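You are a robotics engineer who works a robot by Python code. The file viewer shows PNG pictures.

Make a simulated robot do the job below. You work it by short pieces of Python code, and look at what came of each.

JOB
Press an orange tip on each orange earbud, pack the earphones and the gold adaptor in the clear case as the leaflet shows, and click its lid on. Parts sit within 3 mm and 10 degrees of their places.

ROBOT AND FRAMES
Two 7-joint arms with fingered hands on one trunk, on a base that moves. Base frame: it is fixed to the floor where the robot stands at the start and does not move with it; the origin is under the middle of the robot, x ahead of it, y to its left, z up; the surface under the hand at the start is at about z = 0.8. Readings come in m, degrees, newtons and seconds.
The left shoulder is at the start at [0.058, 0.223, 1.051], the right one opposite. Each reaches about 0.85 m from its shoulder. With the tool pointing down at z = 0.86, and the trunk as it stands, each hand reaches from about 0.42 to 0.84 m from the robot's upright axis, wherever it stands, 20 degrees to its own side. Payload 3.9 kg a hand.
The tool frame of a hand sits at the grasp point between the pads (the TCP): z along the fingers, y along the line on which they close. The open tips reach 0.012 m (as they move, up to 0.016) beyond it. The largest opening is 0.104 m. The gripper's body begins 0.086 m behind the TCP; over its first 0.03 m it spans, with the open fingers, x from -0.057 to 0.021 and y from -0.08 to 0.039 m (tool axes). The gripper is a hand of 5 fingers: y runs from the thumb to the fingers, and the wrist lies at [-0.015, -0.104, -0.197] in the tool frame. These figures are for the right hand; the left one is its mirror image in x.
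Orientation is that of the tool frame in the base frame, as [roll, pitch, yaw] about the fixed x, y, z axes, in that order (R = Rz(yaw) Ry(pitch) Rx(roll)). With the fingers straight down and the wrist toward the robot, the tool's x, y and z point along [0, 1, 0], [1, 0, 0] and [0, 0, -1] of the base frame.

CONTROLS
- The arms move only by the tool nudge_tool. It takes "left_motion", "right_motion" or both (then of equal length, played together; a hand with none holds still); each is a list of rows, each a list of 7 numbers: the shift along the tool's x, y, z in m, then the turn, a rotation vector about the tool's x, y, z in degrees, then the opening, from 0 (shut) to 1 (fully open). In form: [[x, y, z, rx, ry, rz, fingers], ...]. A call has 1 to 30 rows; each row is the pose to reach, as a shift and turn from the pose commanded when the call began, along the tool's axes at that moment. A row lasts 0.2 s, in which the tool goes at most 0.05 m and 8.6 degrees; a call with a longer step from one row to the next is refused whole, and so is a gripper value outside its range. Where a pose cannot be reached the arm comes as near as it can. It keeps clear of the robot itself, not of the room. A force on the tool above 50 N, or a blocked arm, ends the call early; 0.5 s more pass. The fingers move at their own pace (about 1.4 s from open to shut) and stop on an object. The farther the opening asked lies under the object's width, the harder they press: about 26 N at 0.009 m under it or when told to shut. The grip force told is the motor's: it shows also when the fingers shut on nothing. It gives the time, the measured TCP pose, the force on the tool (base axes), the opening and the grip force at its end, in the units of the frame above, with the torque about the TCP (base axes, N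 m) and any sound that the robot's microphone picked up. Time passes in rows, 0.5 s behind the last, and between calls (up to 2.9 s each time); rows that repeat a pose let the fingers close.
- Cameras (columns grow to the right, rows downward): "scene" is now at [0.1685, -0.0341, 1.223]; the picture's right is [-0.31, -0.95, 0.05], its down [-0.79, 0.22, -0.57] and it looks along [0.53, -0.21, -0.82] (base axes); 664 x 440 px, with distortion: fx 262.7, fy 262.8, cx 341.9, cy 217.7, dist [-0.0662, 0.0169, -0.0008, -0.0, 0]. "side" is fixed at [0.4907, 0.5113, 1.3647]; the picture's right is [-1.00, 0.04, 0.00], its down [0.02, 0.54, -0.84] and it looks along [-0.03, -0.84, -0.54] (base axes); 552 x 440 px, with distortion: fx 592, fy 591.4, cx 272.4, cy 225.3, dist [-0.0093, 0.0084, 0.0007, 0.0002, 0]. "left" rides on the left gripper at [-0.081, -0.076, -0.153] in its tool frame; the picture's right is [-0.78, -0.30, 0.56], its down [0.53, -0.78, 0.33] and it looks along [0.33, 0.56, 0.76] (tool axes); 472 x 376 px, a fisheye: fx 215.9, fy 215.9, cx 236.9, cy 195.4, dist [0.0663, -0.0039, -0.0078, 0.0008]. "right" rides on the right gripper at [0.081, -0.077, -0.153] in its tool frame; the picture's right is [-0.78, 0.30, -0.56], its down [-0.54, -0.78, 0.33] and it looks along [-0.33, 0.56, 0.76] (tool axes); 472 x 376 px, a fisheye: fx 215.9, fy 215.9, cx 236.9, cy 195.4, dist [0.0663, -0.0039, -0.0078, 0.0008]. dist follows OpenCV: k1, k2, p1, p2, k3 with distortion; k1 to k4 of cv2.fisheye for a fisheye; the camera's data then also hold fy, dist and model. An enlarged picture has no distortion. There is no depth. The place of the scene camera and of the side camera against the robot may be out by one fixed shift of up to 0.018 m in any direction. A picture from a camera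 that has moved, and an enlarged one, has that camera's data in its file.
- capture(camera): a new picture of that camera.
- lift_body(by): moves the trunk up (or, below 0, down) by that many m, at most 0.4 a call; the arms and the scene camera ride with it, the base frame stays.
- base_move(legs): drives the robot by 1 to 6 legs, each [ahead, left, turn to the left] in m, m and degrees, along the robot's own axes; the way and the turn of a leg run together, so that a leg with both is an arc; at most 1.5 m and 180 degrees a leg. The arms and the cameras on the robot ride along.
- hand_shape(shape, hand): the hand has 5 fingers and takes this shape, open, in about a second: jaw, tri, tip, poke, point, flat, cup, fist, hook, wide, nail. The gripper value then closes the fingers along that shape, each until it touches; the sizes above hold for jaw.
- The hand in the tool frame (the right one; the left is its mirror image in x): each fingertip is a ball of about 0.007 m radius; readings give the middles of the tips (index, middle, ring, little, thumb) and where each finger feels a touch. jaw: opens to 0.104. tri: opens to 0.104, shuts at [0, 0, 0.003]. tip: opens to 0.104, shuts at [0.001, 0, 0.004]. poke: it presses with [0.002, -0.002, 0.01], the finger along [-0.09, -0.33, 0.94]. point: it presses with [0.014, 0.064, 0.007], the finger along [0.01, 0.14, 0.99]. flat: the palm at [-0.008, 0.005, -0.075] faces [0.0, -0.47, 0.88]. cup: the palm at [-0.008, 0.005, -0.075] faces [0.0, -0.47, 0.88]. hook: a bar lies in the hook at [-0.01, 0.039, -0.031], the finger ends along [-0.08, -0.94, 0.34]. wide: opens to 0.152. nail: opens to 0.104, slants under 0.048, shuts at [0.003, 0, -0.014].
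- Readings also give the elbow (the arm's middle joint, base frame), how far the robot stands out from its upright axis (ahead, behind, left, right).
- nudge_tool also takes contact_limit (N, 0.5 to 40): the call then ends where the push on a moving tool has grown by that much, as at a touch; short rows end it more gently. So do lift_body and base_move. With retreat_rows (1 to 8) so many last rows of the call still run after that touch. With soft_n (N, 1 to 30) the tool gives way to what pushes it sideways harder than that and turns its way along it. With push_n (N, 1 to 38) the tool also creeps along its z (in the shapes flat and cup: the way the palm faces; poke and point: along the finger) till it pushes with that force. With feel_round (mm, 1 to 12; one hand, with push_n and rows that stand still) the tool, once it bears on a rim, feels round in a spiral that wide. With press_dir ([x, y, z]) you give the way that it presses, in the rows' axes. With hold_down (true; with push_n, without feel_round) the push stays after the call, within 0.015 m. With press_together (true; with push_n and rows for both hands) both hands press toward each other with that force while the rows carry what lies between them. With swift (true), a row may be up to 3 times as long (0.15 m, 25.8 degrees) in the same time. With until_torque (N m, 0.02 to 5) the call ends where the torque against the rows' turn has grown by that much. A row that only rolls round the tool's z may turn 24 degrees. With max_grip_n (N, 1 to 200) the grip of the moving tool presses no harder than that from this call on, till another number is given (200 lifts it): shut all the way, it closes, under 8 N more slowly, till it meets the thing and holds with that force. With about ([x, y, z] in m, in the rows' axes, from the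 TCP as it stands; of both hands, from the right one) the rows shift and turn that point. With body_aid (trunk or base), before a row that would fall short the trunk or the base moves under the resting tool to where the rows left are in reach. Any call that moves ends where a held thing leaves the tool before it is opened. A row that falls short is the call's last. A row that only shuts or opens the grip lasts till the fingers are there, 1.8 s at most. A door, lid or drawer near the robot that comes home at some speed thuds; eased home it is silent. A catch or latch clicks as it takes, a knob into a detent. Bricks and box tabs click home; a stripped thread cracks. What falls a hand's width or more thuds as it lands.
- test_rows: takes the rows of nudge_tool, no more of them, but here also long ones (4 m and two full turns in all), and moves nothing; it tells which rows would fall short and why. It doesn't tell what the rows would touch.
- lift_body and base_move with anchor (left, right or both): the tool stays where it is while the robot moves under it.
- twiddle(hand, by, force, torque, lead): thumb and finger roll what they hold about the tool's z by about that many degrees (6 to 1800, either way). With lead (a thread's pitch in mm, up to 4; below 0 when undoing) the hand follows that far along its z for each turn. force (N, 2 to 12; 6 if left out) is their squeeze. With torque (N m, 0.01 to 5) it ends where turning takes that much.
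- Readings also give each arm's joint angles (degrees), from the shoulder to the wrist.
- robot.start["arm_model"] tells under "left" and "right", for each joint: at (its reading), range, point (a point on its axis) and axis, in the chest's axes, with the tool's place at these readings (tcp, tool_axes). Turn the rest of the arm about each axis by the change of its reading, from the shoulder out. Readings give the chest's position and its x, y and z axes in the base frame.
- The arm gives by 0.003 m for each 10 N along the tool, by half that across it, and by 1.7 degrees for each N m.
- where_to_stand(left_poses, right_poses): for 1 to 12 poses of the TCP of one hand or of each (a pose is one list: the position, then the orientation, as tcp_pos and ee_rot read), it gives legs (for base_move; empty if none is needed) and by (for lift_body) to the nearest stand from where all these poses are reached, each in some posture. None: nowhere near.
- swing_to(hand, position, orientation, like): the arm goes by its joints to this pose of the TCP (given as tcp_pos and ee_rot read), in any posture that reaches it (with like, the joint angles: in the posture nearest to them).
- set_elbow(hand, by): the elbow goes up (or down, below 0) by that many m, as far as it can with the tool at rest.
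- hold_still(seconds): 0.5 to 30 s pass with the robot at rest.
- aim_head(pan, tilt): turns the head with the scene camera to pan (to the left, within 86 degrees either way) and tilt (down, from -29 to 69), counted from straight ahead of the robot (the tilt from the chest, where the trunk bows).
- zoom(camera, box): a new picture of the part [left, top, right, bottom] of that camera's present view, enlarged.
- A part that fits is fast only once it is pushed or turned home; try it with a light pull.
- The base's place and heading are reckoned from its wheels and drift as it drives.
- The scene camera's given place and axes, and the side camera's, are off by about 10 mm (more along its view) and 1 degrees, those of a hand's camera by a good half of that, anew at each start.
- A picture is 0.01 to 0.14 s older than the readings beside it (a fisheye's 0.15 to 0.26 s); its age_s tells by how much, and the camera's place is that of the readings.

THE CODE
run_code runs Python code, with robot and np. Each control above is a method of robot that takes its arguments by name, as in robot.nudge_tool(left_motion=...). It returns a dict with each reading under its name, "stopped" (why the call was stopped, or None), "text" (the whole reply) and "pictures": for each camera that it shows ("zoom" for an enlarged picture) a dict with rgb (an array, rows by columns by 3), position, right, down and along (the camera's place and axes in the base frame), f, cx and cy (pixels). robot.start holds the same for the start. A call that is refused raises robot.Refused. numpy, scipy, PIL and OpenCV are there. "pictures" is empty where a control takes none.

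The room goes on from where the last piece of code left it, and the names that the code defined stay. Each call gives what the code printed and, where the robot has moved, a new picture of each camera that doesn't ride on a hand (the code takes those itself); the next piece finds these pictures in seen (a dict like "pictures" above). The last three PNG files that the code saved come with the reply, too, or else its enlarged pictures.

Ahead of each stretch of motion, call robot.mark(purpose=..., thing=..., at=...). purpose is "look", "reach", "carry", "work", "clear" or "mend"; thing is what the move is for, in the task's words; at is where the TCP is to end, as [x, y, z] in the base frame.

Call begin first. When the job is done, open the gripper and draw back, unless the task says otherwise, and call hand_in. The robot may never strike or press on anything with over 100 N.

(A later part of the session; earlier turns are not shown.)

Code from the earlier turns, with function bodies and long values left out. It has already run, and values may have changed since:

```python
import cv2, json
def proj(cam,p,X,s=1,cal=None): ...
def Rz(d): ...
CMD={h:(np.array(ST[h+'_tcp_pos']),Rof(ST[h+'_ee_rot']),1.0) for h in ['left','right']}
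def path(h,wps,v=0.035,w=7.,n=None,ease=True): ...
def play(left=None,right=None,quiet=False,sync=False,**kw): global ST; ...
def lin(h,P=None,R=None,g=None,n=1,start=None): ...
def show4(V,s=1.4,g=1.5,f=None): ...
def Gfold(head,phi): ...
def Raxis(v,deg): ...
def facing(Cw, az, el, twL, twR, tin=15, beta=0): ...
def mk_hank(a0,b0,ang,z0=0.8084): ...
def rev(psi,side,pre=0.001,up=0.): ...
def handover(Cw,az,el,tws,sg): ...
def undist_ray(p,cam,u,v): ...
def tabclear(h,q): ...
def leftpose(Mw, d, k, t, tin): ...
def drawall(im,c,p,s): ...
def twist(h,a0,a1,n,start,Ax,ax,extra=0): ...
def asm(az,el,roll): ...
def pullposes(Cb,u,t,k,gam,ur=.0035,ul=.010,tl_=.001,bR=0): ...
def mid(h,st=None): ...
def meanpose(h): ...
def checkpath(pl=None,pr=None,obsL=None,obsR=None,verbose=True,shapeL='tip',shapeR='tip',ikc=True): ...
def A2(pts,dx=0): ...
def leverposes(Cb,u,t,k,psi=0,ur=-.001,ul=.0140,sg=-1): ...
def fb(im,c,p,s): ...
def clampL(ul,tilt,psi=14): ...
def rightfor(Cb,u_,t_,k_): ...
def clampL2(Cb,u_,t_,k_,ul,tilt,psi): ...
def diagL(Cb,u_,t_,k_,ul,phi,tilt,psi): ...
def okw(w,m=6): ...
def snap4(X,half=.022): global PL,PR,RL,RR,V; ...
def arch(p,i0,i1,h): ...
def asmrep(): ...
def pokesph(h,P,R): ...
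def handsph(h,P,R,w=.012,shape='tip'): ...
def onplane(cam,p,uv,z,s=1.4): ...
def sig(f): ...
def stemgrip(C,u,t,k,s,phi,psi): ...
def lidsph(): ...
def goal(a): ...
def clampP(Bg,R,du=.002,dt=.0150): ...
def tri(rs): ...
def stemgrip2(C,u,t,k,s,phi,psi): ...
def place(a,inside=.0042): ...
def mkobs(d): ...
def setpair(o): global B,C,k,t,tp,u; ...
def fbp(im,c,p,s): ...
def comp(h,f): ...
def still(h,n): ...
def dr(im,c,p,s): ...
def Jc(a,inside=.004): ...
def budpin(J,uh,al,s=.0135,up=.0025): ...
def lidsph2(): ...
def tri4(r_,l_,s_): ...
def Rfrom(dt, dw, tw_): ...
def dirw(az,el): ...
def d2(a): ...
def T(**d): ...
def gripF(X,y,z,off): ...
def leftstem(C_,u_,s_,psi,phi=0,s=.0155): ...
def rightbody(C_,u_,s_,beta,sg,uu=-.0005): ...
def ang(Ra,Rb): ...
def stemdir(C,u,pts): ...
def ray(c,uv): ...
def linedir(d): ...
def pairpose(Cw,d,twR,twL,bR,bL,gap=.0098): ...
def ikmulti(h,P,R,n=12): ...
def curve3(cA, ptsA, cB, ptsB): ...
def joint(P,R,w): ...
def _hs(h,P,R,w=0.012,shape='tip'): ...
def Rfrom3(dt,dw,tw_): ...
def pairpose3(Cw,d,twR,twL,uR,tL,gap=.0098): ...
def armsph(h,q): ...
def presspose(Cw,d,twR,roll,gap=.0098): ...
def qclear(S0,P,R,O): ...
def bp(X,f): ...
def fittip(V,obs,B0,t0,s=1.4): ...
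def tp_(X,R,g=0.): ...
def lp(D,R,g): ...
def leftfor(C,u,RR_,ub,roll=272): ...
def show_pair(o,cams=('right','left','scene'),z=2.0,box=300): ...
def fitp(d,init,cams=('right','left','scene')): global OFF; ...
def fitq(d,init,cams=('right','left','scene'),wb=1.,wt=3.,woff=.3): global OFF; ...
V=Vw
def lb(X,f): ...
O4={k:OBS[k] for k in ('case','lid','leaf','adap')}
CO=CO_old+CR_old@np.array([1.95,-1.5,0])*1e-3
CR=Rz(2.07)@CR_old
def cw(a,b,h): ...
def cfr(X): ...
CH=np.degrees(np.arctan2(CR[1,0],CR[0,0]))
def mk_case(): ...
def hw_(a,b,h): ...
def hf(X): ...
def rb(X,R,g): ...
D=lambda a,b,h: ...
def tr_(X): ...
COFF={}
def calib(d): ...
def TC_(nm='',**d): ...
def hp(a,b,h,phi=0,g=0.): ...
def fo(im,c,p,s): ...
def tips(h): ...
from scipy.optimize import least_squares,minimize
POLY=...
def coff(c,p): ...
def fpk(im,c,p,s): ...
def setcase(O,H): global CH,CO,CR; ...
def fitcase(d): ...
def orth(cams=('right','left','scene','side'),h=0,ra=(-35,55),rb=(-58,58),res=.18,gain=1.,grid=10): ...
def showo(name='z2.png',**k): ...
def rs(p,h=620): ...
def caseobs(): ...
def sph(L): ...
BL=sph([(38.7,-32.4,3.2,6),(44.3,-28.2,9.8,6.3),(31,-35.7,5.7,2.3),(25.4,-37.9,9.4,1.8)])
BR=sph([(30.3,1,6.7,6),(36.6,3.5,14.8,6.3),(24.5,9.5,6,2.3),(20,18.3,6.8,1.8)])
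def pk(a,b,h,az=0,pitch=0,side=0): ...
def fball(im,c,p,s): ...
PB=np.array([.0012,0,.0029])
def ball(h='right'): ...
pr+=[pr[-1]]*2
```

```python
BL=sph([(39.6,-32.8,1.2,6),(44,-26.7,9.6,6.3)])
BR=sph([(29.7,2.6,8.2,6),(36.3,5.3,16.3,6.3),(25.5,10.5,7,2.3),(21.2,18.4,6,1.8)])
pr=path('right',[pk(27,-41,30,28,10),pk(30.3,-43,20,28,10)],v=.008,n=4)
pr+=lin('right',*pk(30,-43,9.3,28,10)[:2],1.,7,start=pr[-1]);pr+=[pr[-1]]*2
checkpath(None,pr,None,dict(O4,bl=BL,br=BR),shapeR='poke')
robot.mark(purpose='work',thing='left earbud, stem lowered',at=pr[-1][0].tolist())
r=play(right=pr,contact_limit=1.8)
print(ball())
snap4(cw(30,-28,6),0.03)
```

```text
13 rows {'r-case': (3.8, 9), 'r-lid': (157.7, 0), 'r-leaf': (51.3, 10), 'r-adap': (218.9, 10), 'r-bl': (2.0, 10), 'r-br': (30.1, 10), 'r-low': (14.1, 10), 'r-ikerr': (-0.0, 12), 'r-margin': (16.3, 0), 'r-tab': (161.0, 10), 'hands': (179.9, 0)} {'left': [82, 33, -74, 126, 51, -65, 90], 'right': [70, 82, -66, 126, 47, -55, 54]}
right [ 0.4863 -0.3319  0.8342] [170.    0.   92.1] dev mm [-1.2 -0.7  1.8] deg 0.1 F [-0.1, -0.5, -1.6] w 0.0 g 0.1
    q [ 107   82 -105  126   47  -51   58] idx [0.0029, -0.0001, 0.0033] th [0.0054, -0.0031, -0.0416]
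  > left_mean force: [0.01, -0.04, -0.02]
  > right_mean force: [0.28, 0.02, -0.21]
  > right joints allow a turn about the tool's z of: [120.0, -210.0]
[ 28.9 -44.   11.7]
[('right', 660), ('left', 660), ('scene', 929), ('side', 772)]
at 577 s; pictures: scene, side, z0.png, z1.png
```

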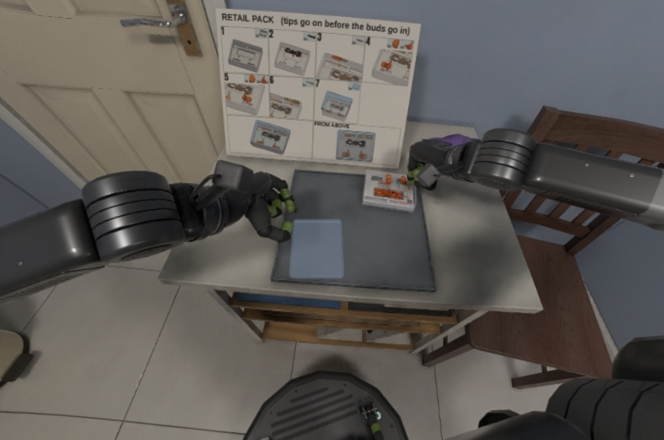

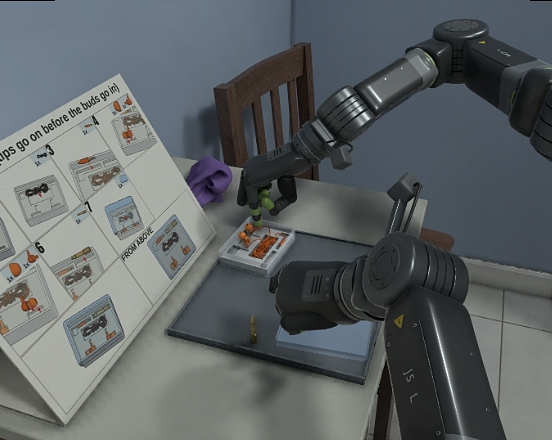

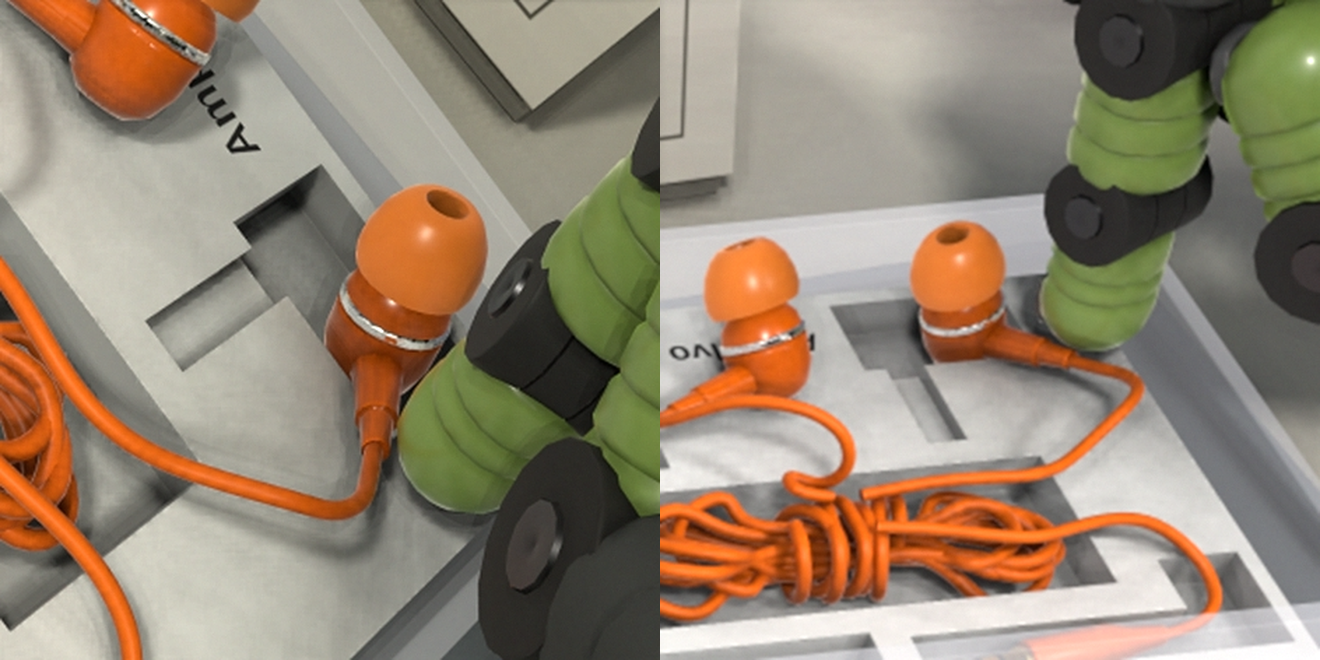

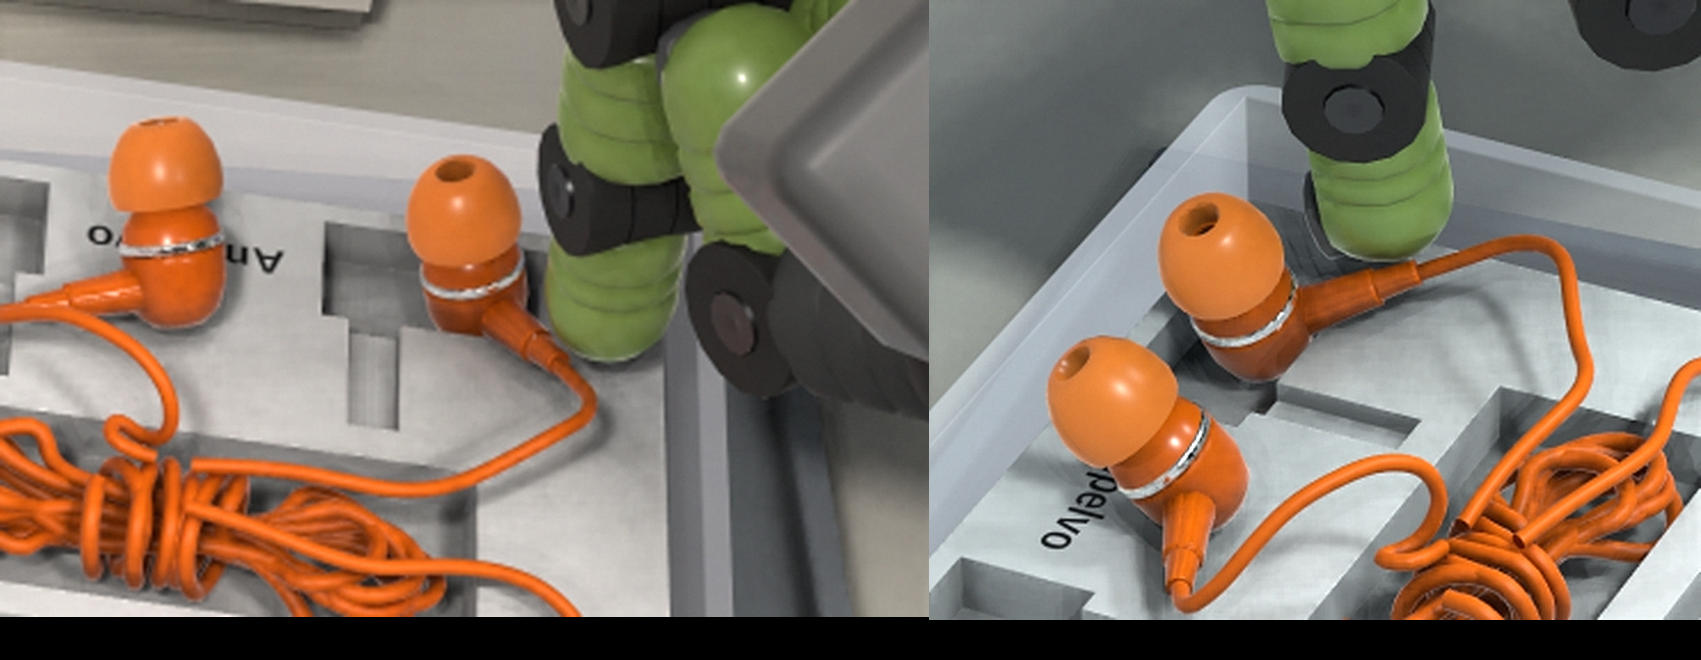

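```python
from scipy.ndimage import map_coordinates,gaussian_filter
def edgepts():
    P=[];N=[]
    for L in POLY:
        L=np.array(L,float);c=L.mean(0);area=sum(L[i,0]*L[(i+1)%len(L),1]-L[i,1]*L[(i+1)%len(L),0] for i in range(len(L)))
        for i in range(len(L)):
            p,q=L[i],L[(i+1)%len(L)];d=q-p;l=np.linalg.norm(d);n=np.array([d[1],-d[0]])/l*np.sign(area)
            for t in np.arange(.7,l-.6,.7):
                x=p+d/l*t
                if abs(x[0]-33)<.1 and 18<abs(x[1])<24.3: continue
                P.append(x);N.append(n)
    return np.array(P),np.array(N)
EP,EN=edgepts()
def escore(c,O=None,R=None,rng=4.,st=.2):
    O=CO if O is None else O;R=CR if R is None else R
    p=V[c];rgb=p['rgb'].astype(float);G=gaussian_filter(rgb.mean(2),.8)
    sat=(rgb.max(2)-rgb.min(2))/(rgb.max(2)+1);lv=np.percentile(G[sat<.15],80)
    ok=cv2.erode(((sat<.22)&(G>.2*lv)).astype(np.uint8),np.ones((5,5))).astype(float)
    W=lambda Q:O+np.c_[Q,np.zeros(len(Q))]@R.T*1e-3
    uo=proj(c,p,W(EP+EN*.35));ui=proj(c,p,W(EP-EN*.35));sc=p['f']/np.linalg.norm(CO-p['position'])*1e-3
    gs=np.arange(-rng,rng+.01,st);S=np.zeros((len(gs),len(gs)))
    for i,dx in enumerate(gs):
        for j,dy in enumerate(gs):
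            o=np.array([dx,dy])*sc;a=(uo+o)[:,::-1].T;b=(ui+o)[:,::-1].T
            w=map_coordinates(ok,a,order=0)*map_coordinates(ok,b,order=0)
            S[i,j]=(w*np.clip((map_coordinates(G,a,order=1)-map_coordinates(G,b,order=1))/lv,-.1,.2)).sum()
    i,j=np.unravel_index(S.argmax(),S.shape);return np.array([gs[i],gs[j]]),S.max()
def acal(rng=4.):
    out=[]
    for c in V:
        o,s=escore(c,rng=rng);COFF[c]=o;out.append('%s %s (%.0f)'%(c,o.round(1),s))
    print('offsets',' | '.join(out))
acal()
H_=TC_('L tip hole',right=(447,203),left=(953,233),scene=(456,171),side=(1201,218))
S_=TC_('L stem end',right=(374,448),left=(1074,358),scene=(558,365),side=(1417,270))
R_=TC_('L ring',right=(394,305),left=(962,312),scene=(473,268),side=(1244,305))
TC_('L cord bend',right=(357,506),left=(1137,387),scene=(592,405),side=(1540,243))
TC_('ball',right=(465,447),left=(1097,293),scene=(613,293),side=(1385,198))
show4(V,f=fpk)
```

```text
offsets right [-0.2 -1.2] (17) | left [-0.6  0.6] (65) | scene [-1.4  0. ] (35) | side [0.  0.4] (29)
L tip hole [ 41.9 -26.3  15.3] [-0.1 -0.1  0.1  0.2  0.  -0.1 -0.1 -0.1]
L stem end [ 24.8 -40.1   5.8] [-0.1 -0.2 -0.4  0.3  0.5 -0.2  0.2 -0.2]
L ring [ 39.9 -31.3   3.1] [-0.4  0.2 -0.2 -0.1  0.1  0.1 -0.1 -0.4]
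L cord bend [ 13.1 -41.9  11.1] [-0.9  0.2  0.1 -0.7  0.2  0.6 -0.6 -0.3]
ball [ 31.1 -44.7  10.5] [ 0.6 -1.2  0.2  1.3  0.3  0.4 -0.4 -0.7]
[('right', 660), ('left', 660), ('scene', 929), ('side', 772)]
at 577 s; pictures: z0.png, z1.png
```

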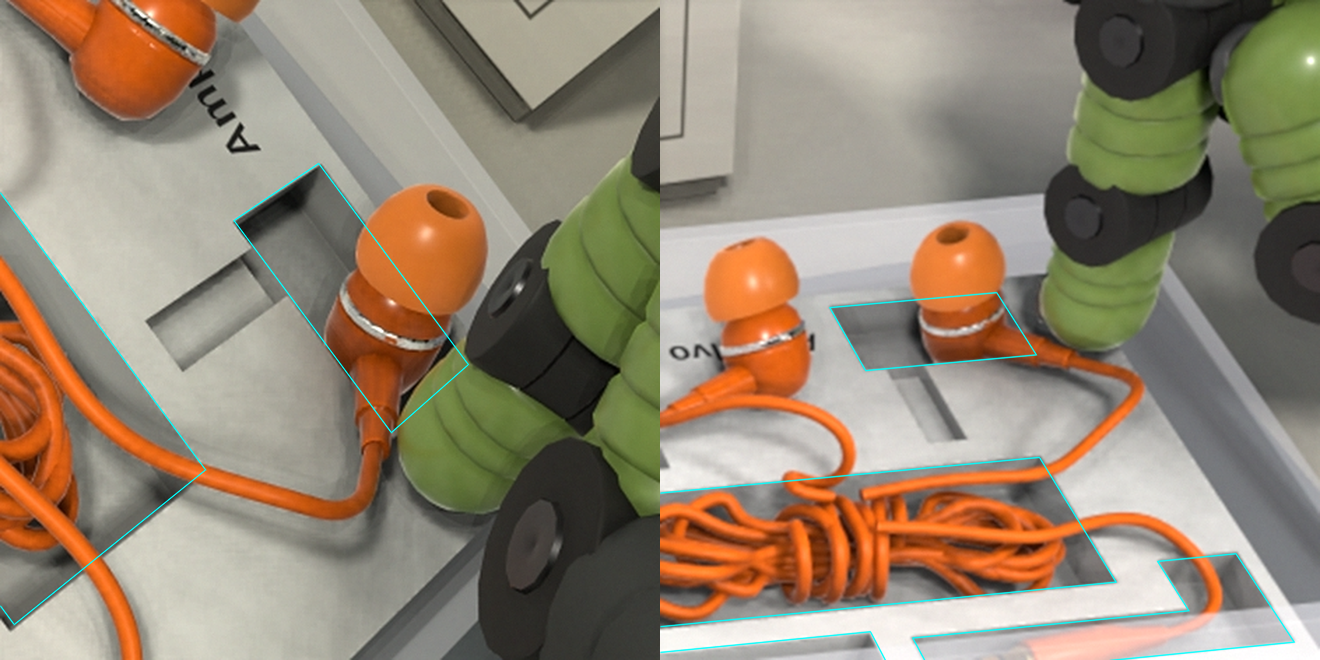

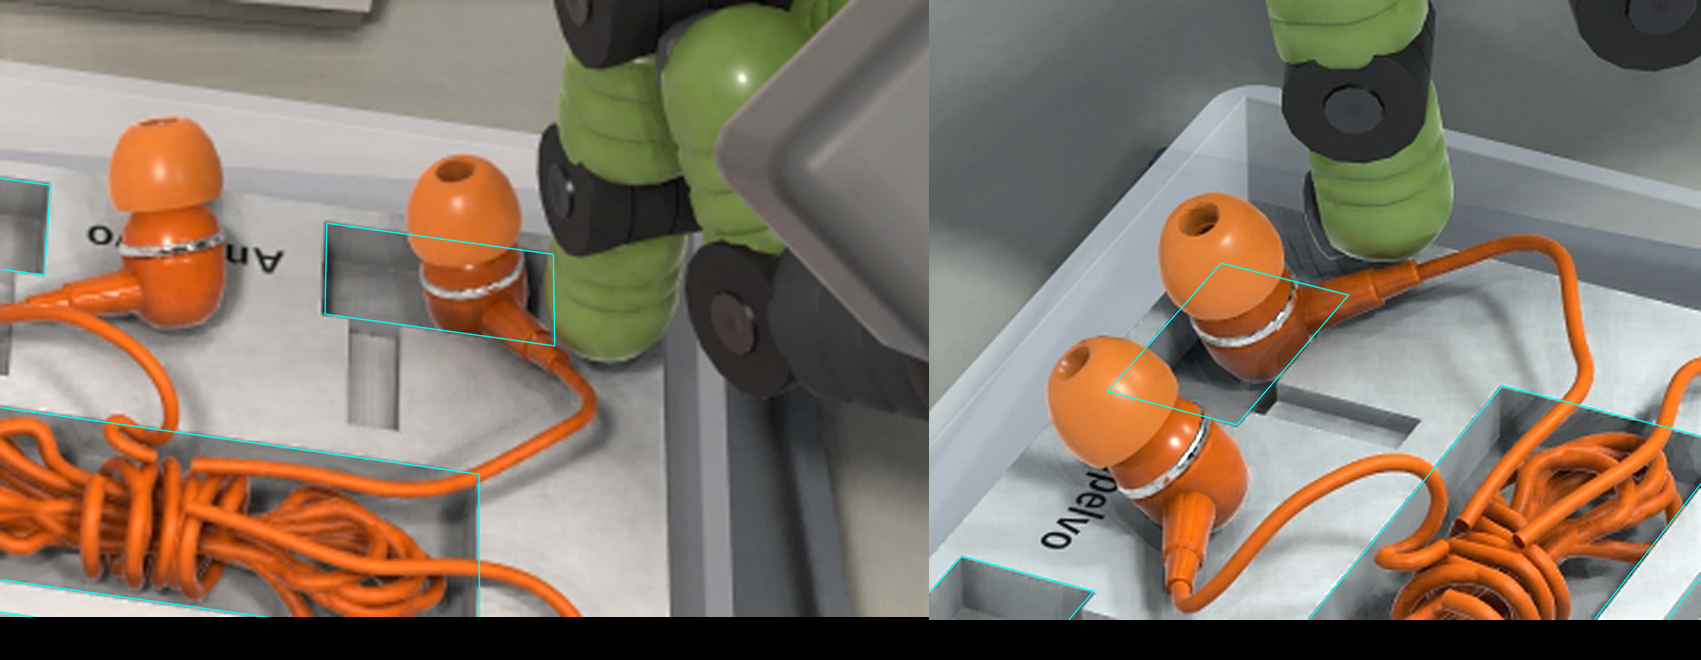

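```python
pr=path('right',[pk(28.5,-37,8.3,28,10),pk(27,-27.3,7.8,28,10)],v=.002,n=10);pr+=[pr[-1]]*2
checkpath(None,pr,None,dict(O4,br=BR),shapeR='poke')
robot.mark(purpose='work',thing='left earbud, stem into its channel',at=pr[-1][0].tolist())
r=play(right=pr,contact_limit=2)
print(ball())
snap4(cw(30,-20,6),0.03);acal()
```

```text
12 rows {'r-case': (5.3, 0), 'r-lid': (145.5, 9), 'r-leaf': (48.5, 9), 'r-adap': (205.3, 9), 'r-br': (14.4, 9), 'r-low': (12.6, 7), 'r-ikerr': (-0.0, 11), 'r-margin': (17.7, 6), 'r-tab': (158.0, 10), 'hands': (165.3, 9)} {'left': [82, 33, -74, 126, 51, -65, 90], 'right': [70, 79, -67, 126, 45, -57, 56]}
right [ 0.4909 -0.3159  0.8308] [170.1   0.   92.1] dev mm [-0.8 -0.2 -0.1] deg 0.1 F [0.1, -0.7, 0.1] w 0.0 g 0.1
    q [ 106   80 -105  127   45  -53   62] idx [0.0021, -0.0008, 0.0032] th [0.0054, -0.0031, -0.0416]
  > left_mean force: [0.28, -0.06, 0.1]
  > right_mean force: [-0.24, -0.69, 0.19]
  > right_touch: [[0.0053, 0.0029, 0.0101], -, -, -, -]
  > right joints allow a turn about the tool's z of: [120.0, -210.0]
[ 26.5 -29.4   9. ]
[('right', 660), ('left', 660), ('scene', 929), ('side', 772)]
offsets right [-0.4 -0.8] (14) | left [-1.4  1.2] (60) | scene [-2.8  0.2] (28) | side [0.2 1.2] (29)
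at 580 s; pictures: scene, side, z0.png, z1.png
```

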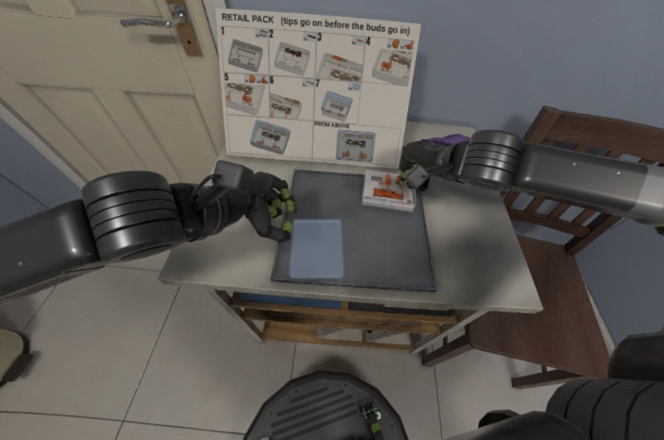

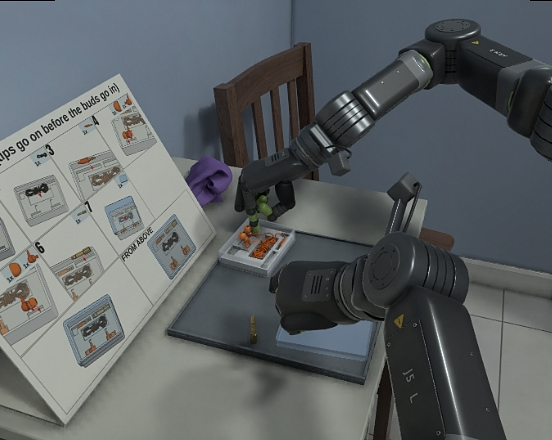

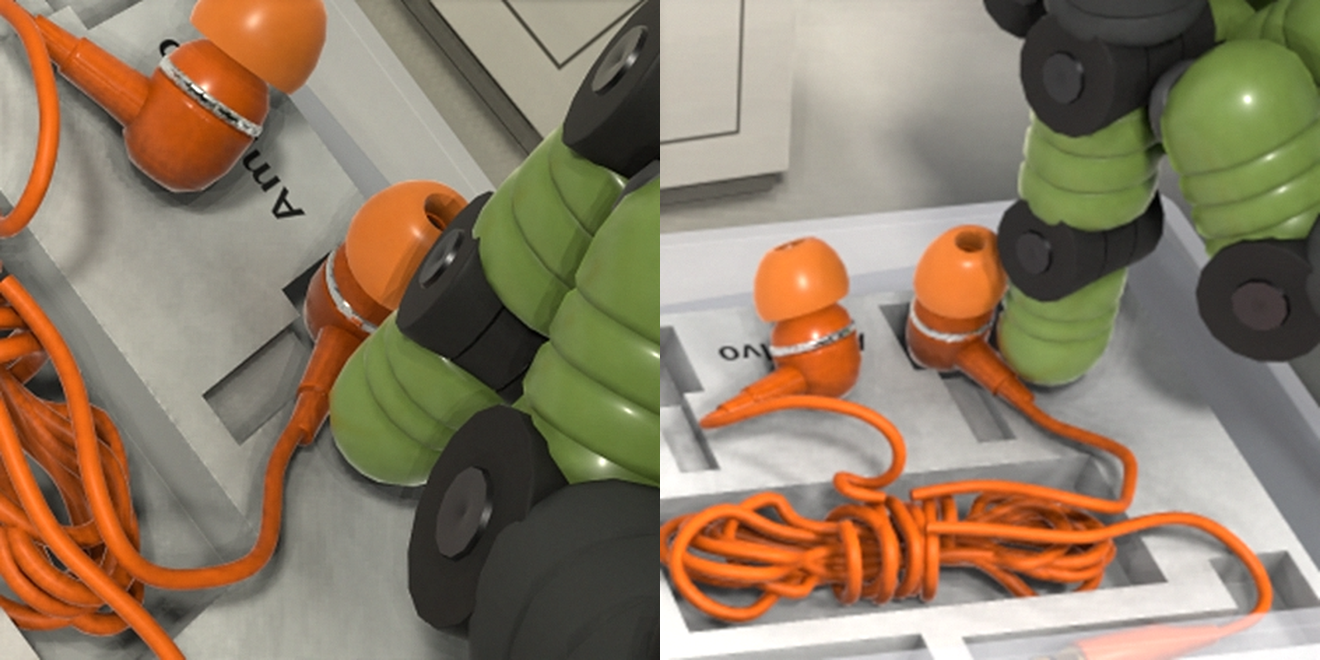

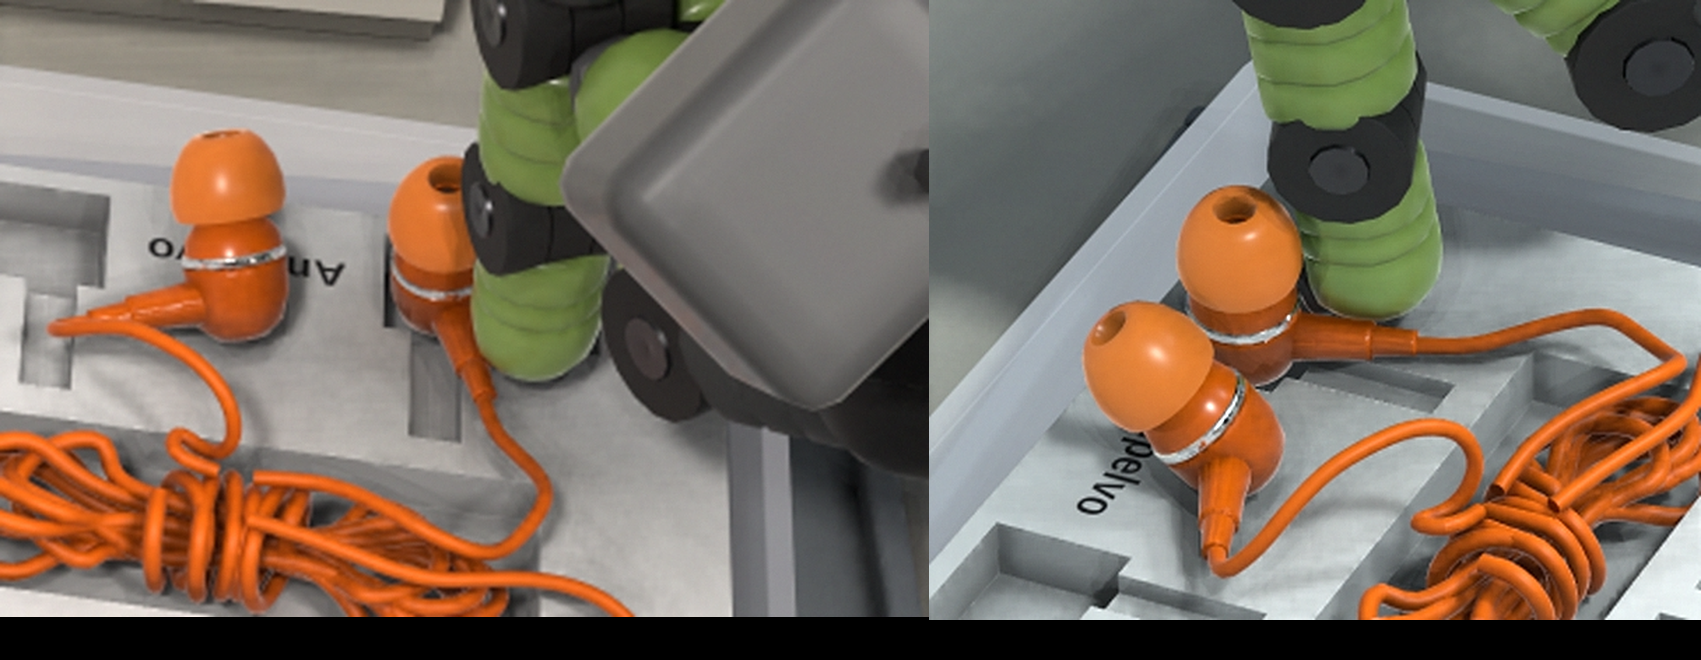

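```python
NOM={'scene':np.array([-1.2,0.]),'side':np.array([.2,.2]),'left':np.array([0.,.7])}
def refit(cams=('scene','side','left'),rng=3.,rth=2.):
    D={}
    for c in cams:
        p=V[c];rgb=p['rgb'].astype(float);G=gaussian_filter(rgb.mean(2),1.0)
        sat=(rgb.max(2)-rgb.min(2))/(rgb.max(2)+1);lv=np.percentile(G[sat<.15],80)
        ok=cv2.erode(((sat<.22)&(G>.2*lv)).astype(np.uint8),np.ones((5,5))).astype(float);D[c]=(G,ok,lv)
    def sc_(x):
        O=CO+CR@np.array([x[0],x[1],0])*1e-3;R=Rz(CH+x[2]);W=lambda Q:O+np.c_[Q,np.zeros(len(Q))]@R.T*1e-3;t=0
        for c in cams:
            p=V[c];G,ok,lv=D[c];o=NOM[c]*p['f']/np.linalg.norm(CO-p['position'])*1e-3
            a=(proj(c,p,W(EP+EN*.45))+o)[:,::-1].T;b=(proj(c,p,W(EP-EN*.45))+o)[:,::-1].T
            w=map_coordinates(ok,a,order=0)*map_coordinates(ok,b,order=0)
            t+=(w*np.clip((map_coordinates(G,a,order=1)-map_coordinates(G,b,order=1))/lv,-.1,.2)).sum()
        return -t
    best=min(((sc_((a,b,t)),(a,b,t)) for a in np.arange(-rng,rng+.1,.75) for b in np.arange(-rng,rng+.1,.75) for t in np.arange(-rth,rth+.1,1.)))
    x0=np.array(best[1]);r=minimize(sc_,x0,method='Nelder-Mead',options=dict(initial_simplex=np.vstack([x0,x0+np.eye(3)*.4]),xatol=.05,fatol=.05))
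    setcase(CO+CR@np.array([r.x[0],r.x[1],0])*1e-3,CH+r.x[2]);O4['case']=caseobs();print('case moved',r.x.round(2),'score %.0f'%-r.fun,'CH %.1f'%CH);acal(3.)
refit()
H_=TC_('L tip hole',right=(447,211),left=(967,241),scene=(448,180),side=(1236,209))
S_=TC_('L stem end',right=(303,438),left=(1029,401),scene=(486,402),side=(1416,342))
R_=TC_('L ring',left=(951,318),scene=(437,272),side=(1241,312))
TC_('L cord bend',left=(1129,462),scene=(541,485),side=(1605,317))
TC_('ball',right=(395,422),left=(1055,330),scene=(535,316),side=(1373,257));print(ball())
```

```text
case moved [-0.65  1.53  0.43] score 126 CH -25.5
offsets right [1.  0.4] (14) | left [0.  0.6] (68) | scene [-1.  0.] (29) | side [0.4 0.2] (29)
L tip hole [ 37.8 -18.5  18.2] [-0.2  0.1 -0.1 -0.1  0.  -0.1  0.  -0. ]
L stem end [ 22.3 -26.9   1.7] [ 0.  -0.2 -0.5  0.3  0.6 -0.3  0.4 -0.1]
L ring [ 38.2 -20.9   4.4] [-0.6  0.   0.5 -0.3  0.5  0.1]
L cord bend [  4.  -31.    7.3] [-0.5 -0.8  0.2  1.   0.2 -0.2]
ball [ 28.6 -30.8   8. ] [ 1.1 -1.1 -0.6  0.8  0.6  0.6  0.5 -0.3]
[ 26.8 -31.2   9.2]
at 580 s; pictures: none, as the robot has not moved
```

```python
P,R,g=CMD['right']
W=lambda a,b,h:P+CR@np.array([a,b,h])*1e-3
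pr=path('right',[(W(-3,1,.4),R,g),(W(-4.5,4.8,.4),R,g)],v=.002,n=5);pr+=[pr[-1]]*2
robot.mark(purpose='work',thing='left earbud, stem into its channel',at=pr[-1][0].tolist())
r=play(right=pr,contact_limit=2)
print(ball())
snap4(cw(30,-20,6),0.03);refit()
```

```text
right [ 0.4885 -0.3094  0.8326] [170.    0.   92.1] dev mm [-1.2  0.1  1.3] deg 0.1 F [-0.2, -0.8, -0.2] w 0.0 g 0.1
    q [ 105   79 -105  128   44  -54   63] idx [0.0027, 0.0014, 0.0027] th [0.0054, -0.0031, -0.0416]
  > left_mean force: [0.58, -0.25, -0.35]
  > right_mean force: [0.38, -0.02, 0.05]
  > right_touch: [[0.0052, 0.004, 0.0114], -, -, -, -]
  > right joints allow a turn about the tool's z of: [110.0, -220.0]
[ 22.3 -23.8   9.8]
[('right', 660), ('left', 660), ('scene', 929), ('side', 772)]
case moved [-0.01  0.88  0.16] score 120 CH -25.4
offsets right [ 0. -2.] (12) | left [0.  0.8] (62) | scene [-1.2  0. ] (30) | side [0.4 0.2] (27)
at 582 s; pictures: scene, side, z0.png, z1.png
```

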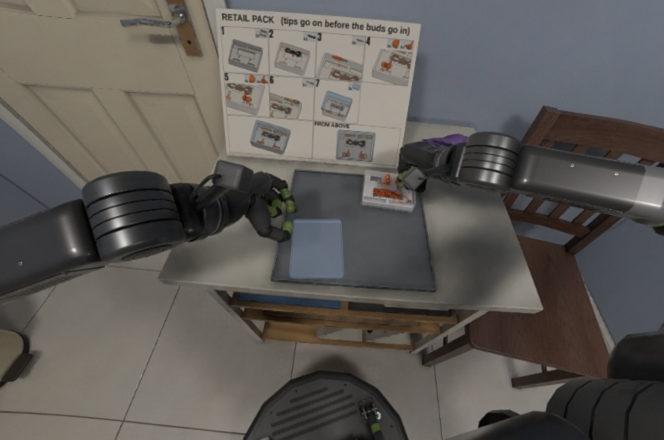

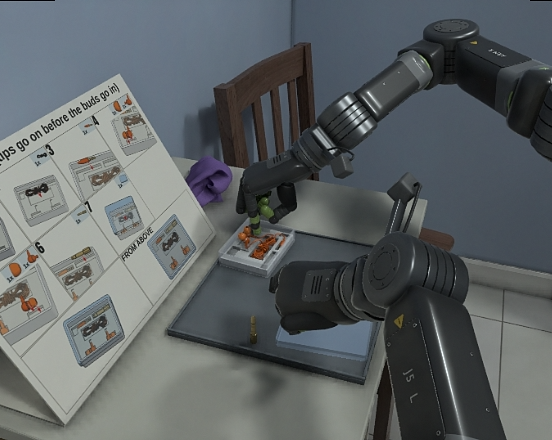

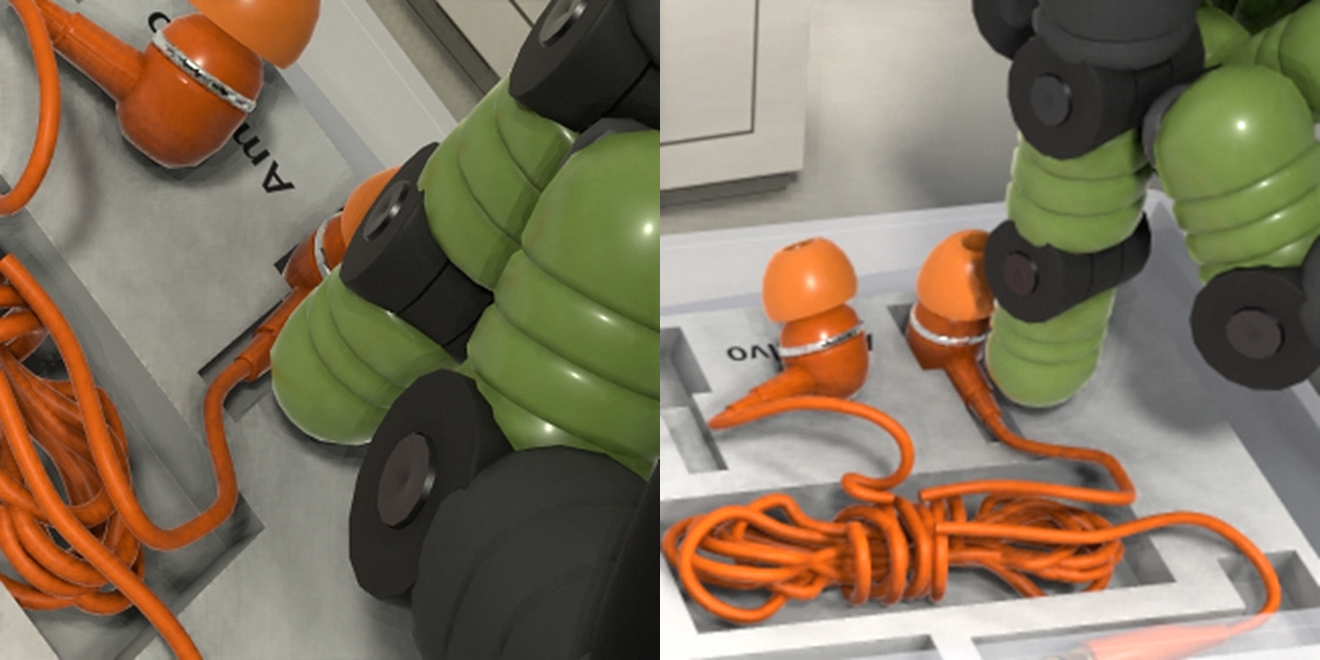

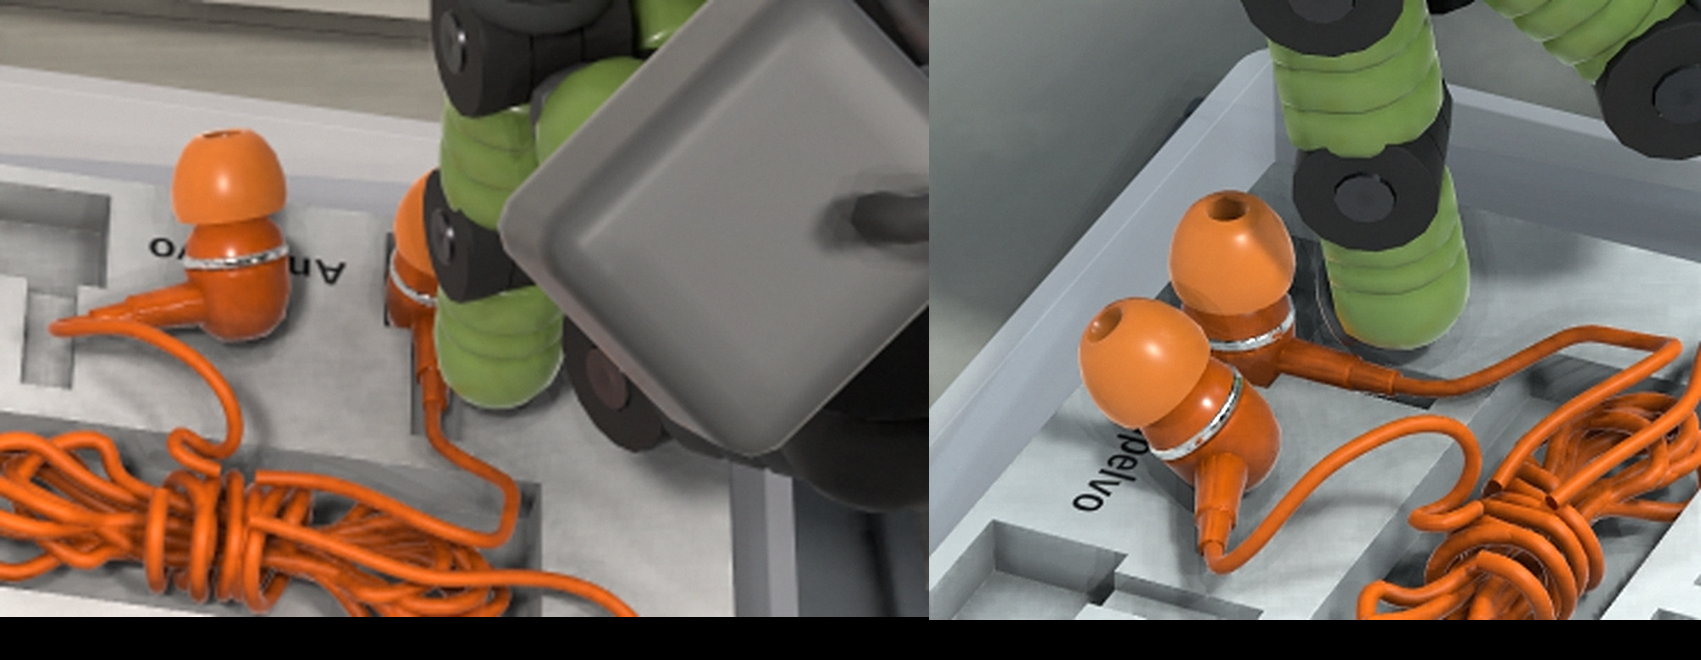

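```python
H_=TC_('L tip hole',left=(975,240),side=(1227,206))
S_=TC_('L stem end',right=(247,374),left=(993,419),scene=(434,407),side=(1396,384))
R_=TC_('L ring',left=(952,320),scene=(435,273),side=(1244,318))
TC_('ball',right=(337,381),left=(1044,350),scene=(499,344),side=(1400,285));print(ball())
TC_('R tip hole',left=(797,243),scene=(222,134),side=(1103,323))
TC_('R ring',right=(203,62),left=(822,334),scene=(238,250),side=(1195,413))
TC_('R stem end',right=(45,25),left=(722,412),scene=(85,324),side=(1212,548))
```

```text
L tip hole [ 38.6 -19.   17.6] [-0.   0.1 -0.  -0.1]
L stem end [ 21.9 -21.5  -0.2] [-0.2 -0.2 -0.   0.2  0.3 -0.1  0.  -0. ]
L ring [ 37.6 -20.2   4.3] [-0.   0.4 -0.  -0.2 -0.1 -0.3]
ball [ 23.7 -26.4   8.4] [ 0.8 -1.   0.1  1.4  0.2  0.1 -0.1 -0.5]
[ 22.2 -24.7   9.8]
R tip hole [39.4  6.4 19.1] [ 0.2  0.2 -0.1 -0.3 -0.1  0. ]
R ring [31.7  2.9  9.5] [ 0.2  0.4 -0.1  0.2 -0.5 -0.  -0.1 -0.5]
R stem end [24.5 16.5  3.1] [-1.2 -1.4  1.4  0.4  1.2 -0.3 -1.   0.6]
at 582 s; pictures: none, as the robot has not moved
```

```python
P,R,g=CMD['right'];print('cmd ball',cfr(P+R@PB))
BL=sph([(38,-21,2.4,6),(38.3,-20,12,6.3)])
BR=sph([(30.2,2.3,7.7,6),(36.8,5.2,15.8,6.3),(25.5,10.5,7,2.3),(21.2,18.4,6,1.8)])
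pr=path('right',[pk(21,-26.5,15,28,10),pk(23,-23,26,28,10),pk(33,-12,27.5,28,10),pk(38,-9,23,28,10)],v=.008);pr+=[pr[-1]]*2
checkpath(None,pr,None,dict(O4,br=BR,bl=BL),shapeR='poke')
robot.mark(purpose='reach',thing='left earbud tip',at=pr[-1][0].tolist())
r=play(right=pr,contact_limit=2)
print(ball())
snap4(cw(33,-18,10),0.03);acal()
```

```text
cmd ball [ 22.9 -25.2   8.2]
8 rows {'r-case': (9.3, 5), 'r-lid': (141.2, 0), 'r-leaf': (42.9, 5), 'r-adap': (196.7, 5), 'r-br': (0.8, 5), 'r-bl': (2.9, 5), 'r-low': (18.9, 0), 'r-ikerr': (-0.0, 7), 'r-margin': (16.4, 0), 'r-tab': (162.0, 7), 'hands': (156.4, 5)} {'left': [82, 33, -74, 126, 51, -65, 90], 'right': [78, 75, -71, 124, 47, -60, 55]}
right [ 0.5084 -0.3016  0.8454] [170.1  -0.1  92.8] dev mm [-1.9 -0.3 -0.7] deg 0.2 F [-0.1, 0.2, 1.1] w 0.0 g 0.1
    q [ 106   75 -103  124   48  -55   61] idx [0.0027, 0.0014, 0.0027] th [0.0054, -0.0031, -0.0416]
  > left_mean force: [-0.14, 0.05, -0.35]
  > right_mean force: [0.11, -0.34, 0.06]
  > right joints allow a turn about the tool's z of: [120.0, -210.0]
[37.7 -9.5 22.9]
[('right', 660), ('left', 660), ('scene', 929), ('side', 772)]
offsets right [-0.4 -0.6] (23) | left [0.2 0.6] (52) | scene [-0.6  0.2] (36) | side [0.4 0.2] (31)
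at 584 s; pictures: scene, side, z0.png, z1.png
```

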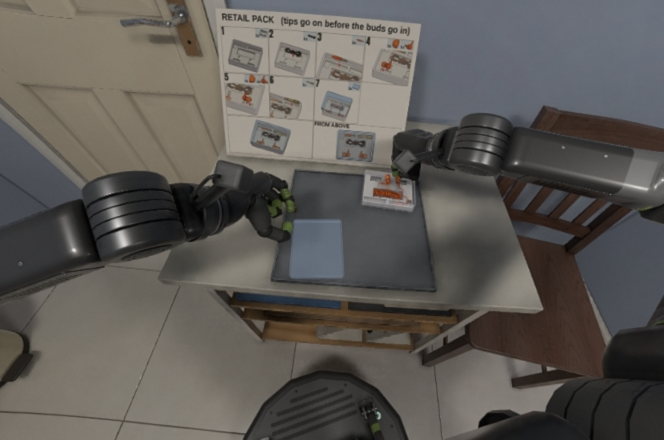

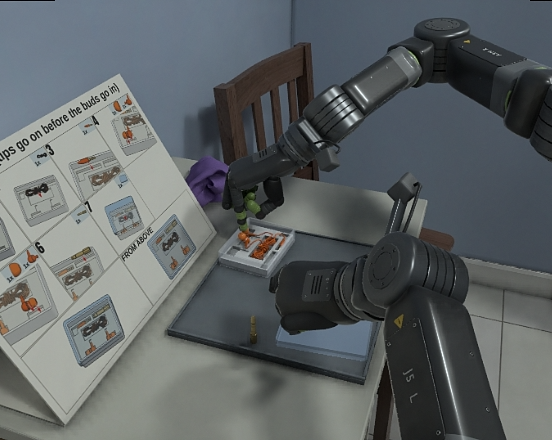

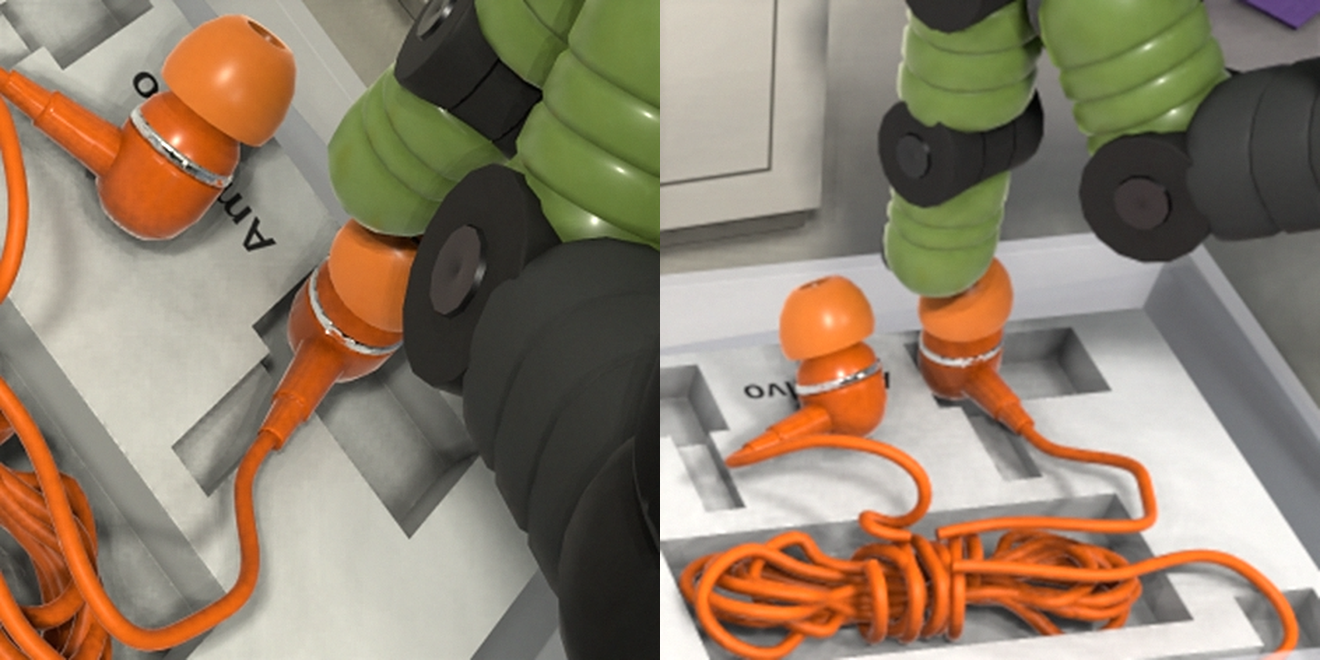

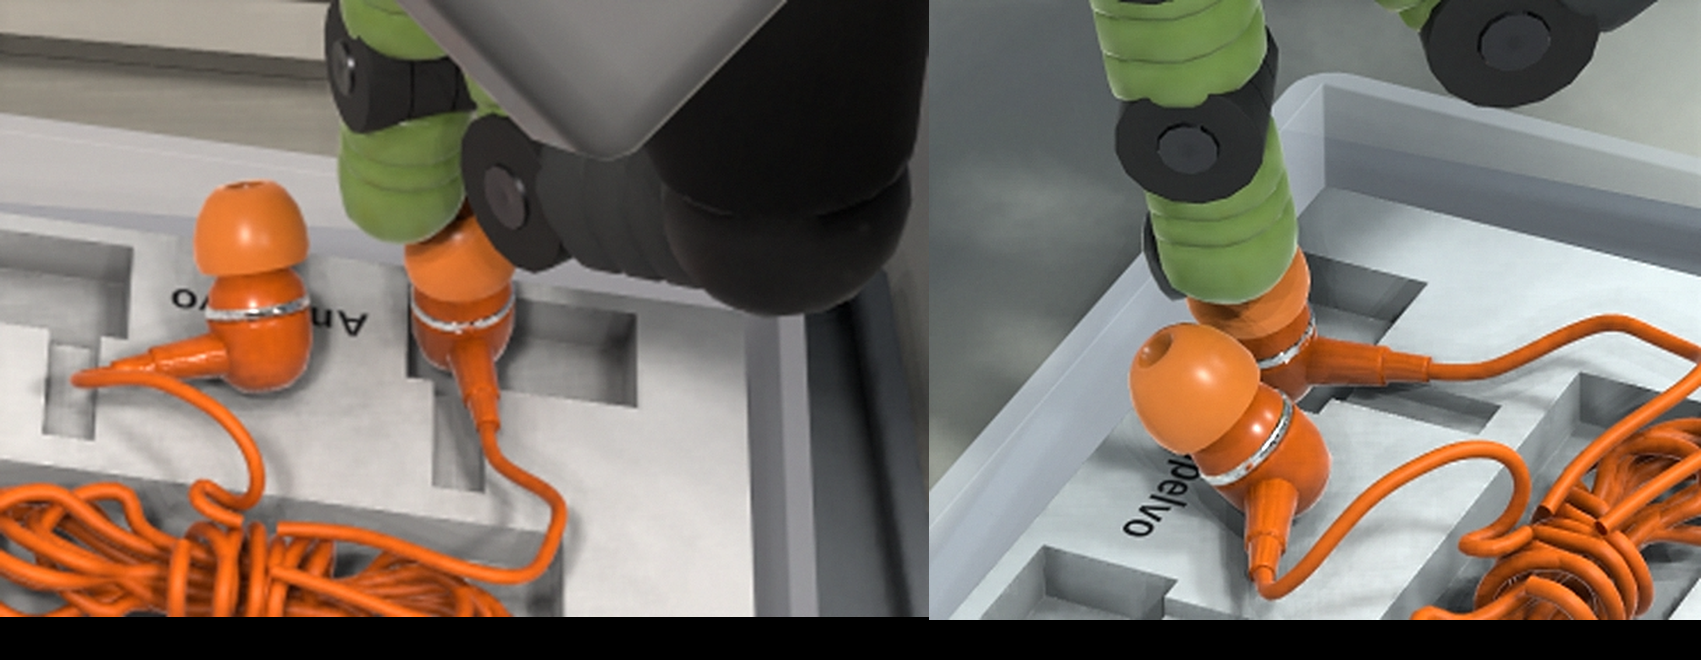

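```python
S_=TC_('L stem end',right=(270,437),left=(1029,428),scene=(488,428),side=(1429,368))
R_=TC_('L ring',right=(364,300),left=(961,343),scene=(463,300),side=(1262,333))
TC_('L tip skirt centre',right=(385,275),left=(966,307),scene=(460,262),side=(1249,290))
TC_('L stem root',right=(321,353),left=(977,380),scene=(471,350),side=(1312,361))
TC_('L cord bend',right=(245,590),left=(1140,467),scene=(555,505),side=(1612,322))
TC_('ball',right=(393,172),left=(940,245),scene=(401,183),side=(1228,240));print(ball())
```

```text
L stem end [ 24.3 -23.6   2.7] [-0.1  0.3 -0.6 -0.1  0.3 -0.2  0.3 -0.1]
L ring [ 41.4 -20.3   4.5] [-0.7  0.6 -0.2 -0.3  0.1 -0.2 -0.2 -0.3]
L tip skirt centre [ 41.5 -18.9  10.2] [-0.1 -0.  -0.4  0.3  0.4 -0.3  0.2 -0.2]
L stem root [ 36.5 -21.7   1.5] [-0.   0.2 -0.2 -0.1 -0.   0.1  0.  -0.2]
L cord bend [  7.4 -29.4   9.4] [-0.3  0.  -0.7 -0.1  0.6  0.1  0.2 -0.4]
ball [ 39.3 -10.   22.4] [ 0.1 -0.6 -0.3  0.9  0.6 -0.1  0.1 -0.6]
[37.7 -9.5 22.9]
at 584 s; pictures: none, as the robot has not moved
```

```python
def pa(a,b,h,az=28,pitch=10,side=0,bias=(1.3,-.5,.3)): return pk(a-bias[0],b-bias[1],h-bias[2],az,pitch,side)
pr=path('right',[pa(42,-11,21.8),pa(42.2,-15,21),pa(42,-21,20.5),pa(41.5,-25,19.3)],v=.002,n=10);pr+=[pr[-1]]*2
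checkpath(None,pr,None,dict(O4,br=BR),shapeR='poke')
robot.mark(purpose='work',thing='left earbud, laid over into its pocket',at=pr[-1][0].tolist())
r=play(right=pr,contact_limit=2)
print(ball())
snap4(cw(33,-20,8),0.03);refit()
```

```text
12 rows {'r-case': (5.1, 9), 'r-lid': (143.5, 0), 'r-leaf': (39.7, 2), 'r-adap': (196.4, 0), 'r-br': (1.0, 0), 'r-low': (23.8, 9), 'r-ikerr': (-0.0, 11), 'r-margin': (20.3, 9), 'r-tab': (162.0, 10), 'hands': (156.7, 0)} {'left': [82, 33, -74, 126, 51, -65, 90], 'right': [74, 77, -68, 124, 48, -58, 53]}
right [ 0.5054 -0.3174  0.8426] [170.1   0.   92.7] dev mm [-0.2 -1.1  0.5] deg 0.1 F [0.3, -0.2, 0.0] w 0.0 g 0.0
    q [ 110   78 -107  124   48  -52   59] idx [0.0027, 0.0014, 0.0027] th [0.0054, -0.0031, -0.0416]
  > left_mean force: [-0.26, 0.03, -0.18]
  > right_mean force: [0.29, -0.15, 0.36]
  > right joints allow a turn about the tool's z of: [120.0, -210.0]
[ 39.3 -25.5  19.1]
[('right', 660), ('left', 660), ('scene', 929), ('side', 772)]
case moved [-0.04 -0.06 -0.17] score 119 CH -25.6
offsets right [-0.6 -0.8] (24) | left [0.  0.6] (55) | scene [-1.   0.2] (34) | side [0.4 0.2] (30)
at 587 s; pictures: scene, side, z0.png, z1.png
```

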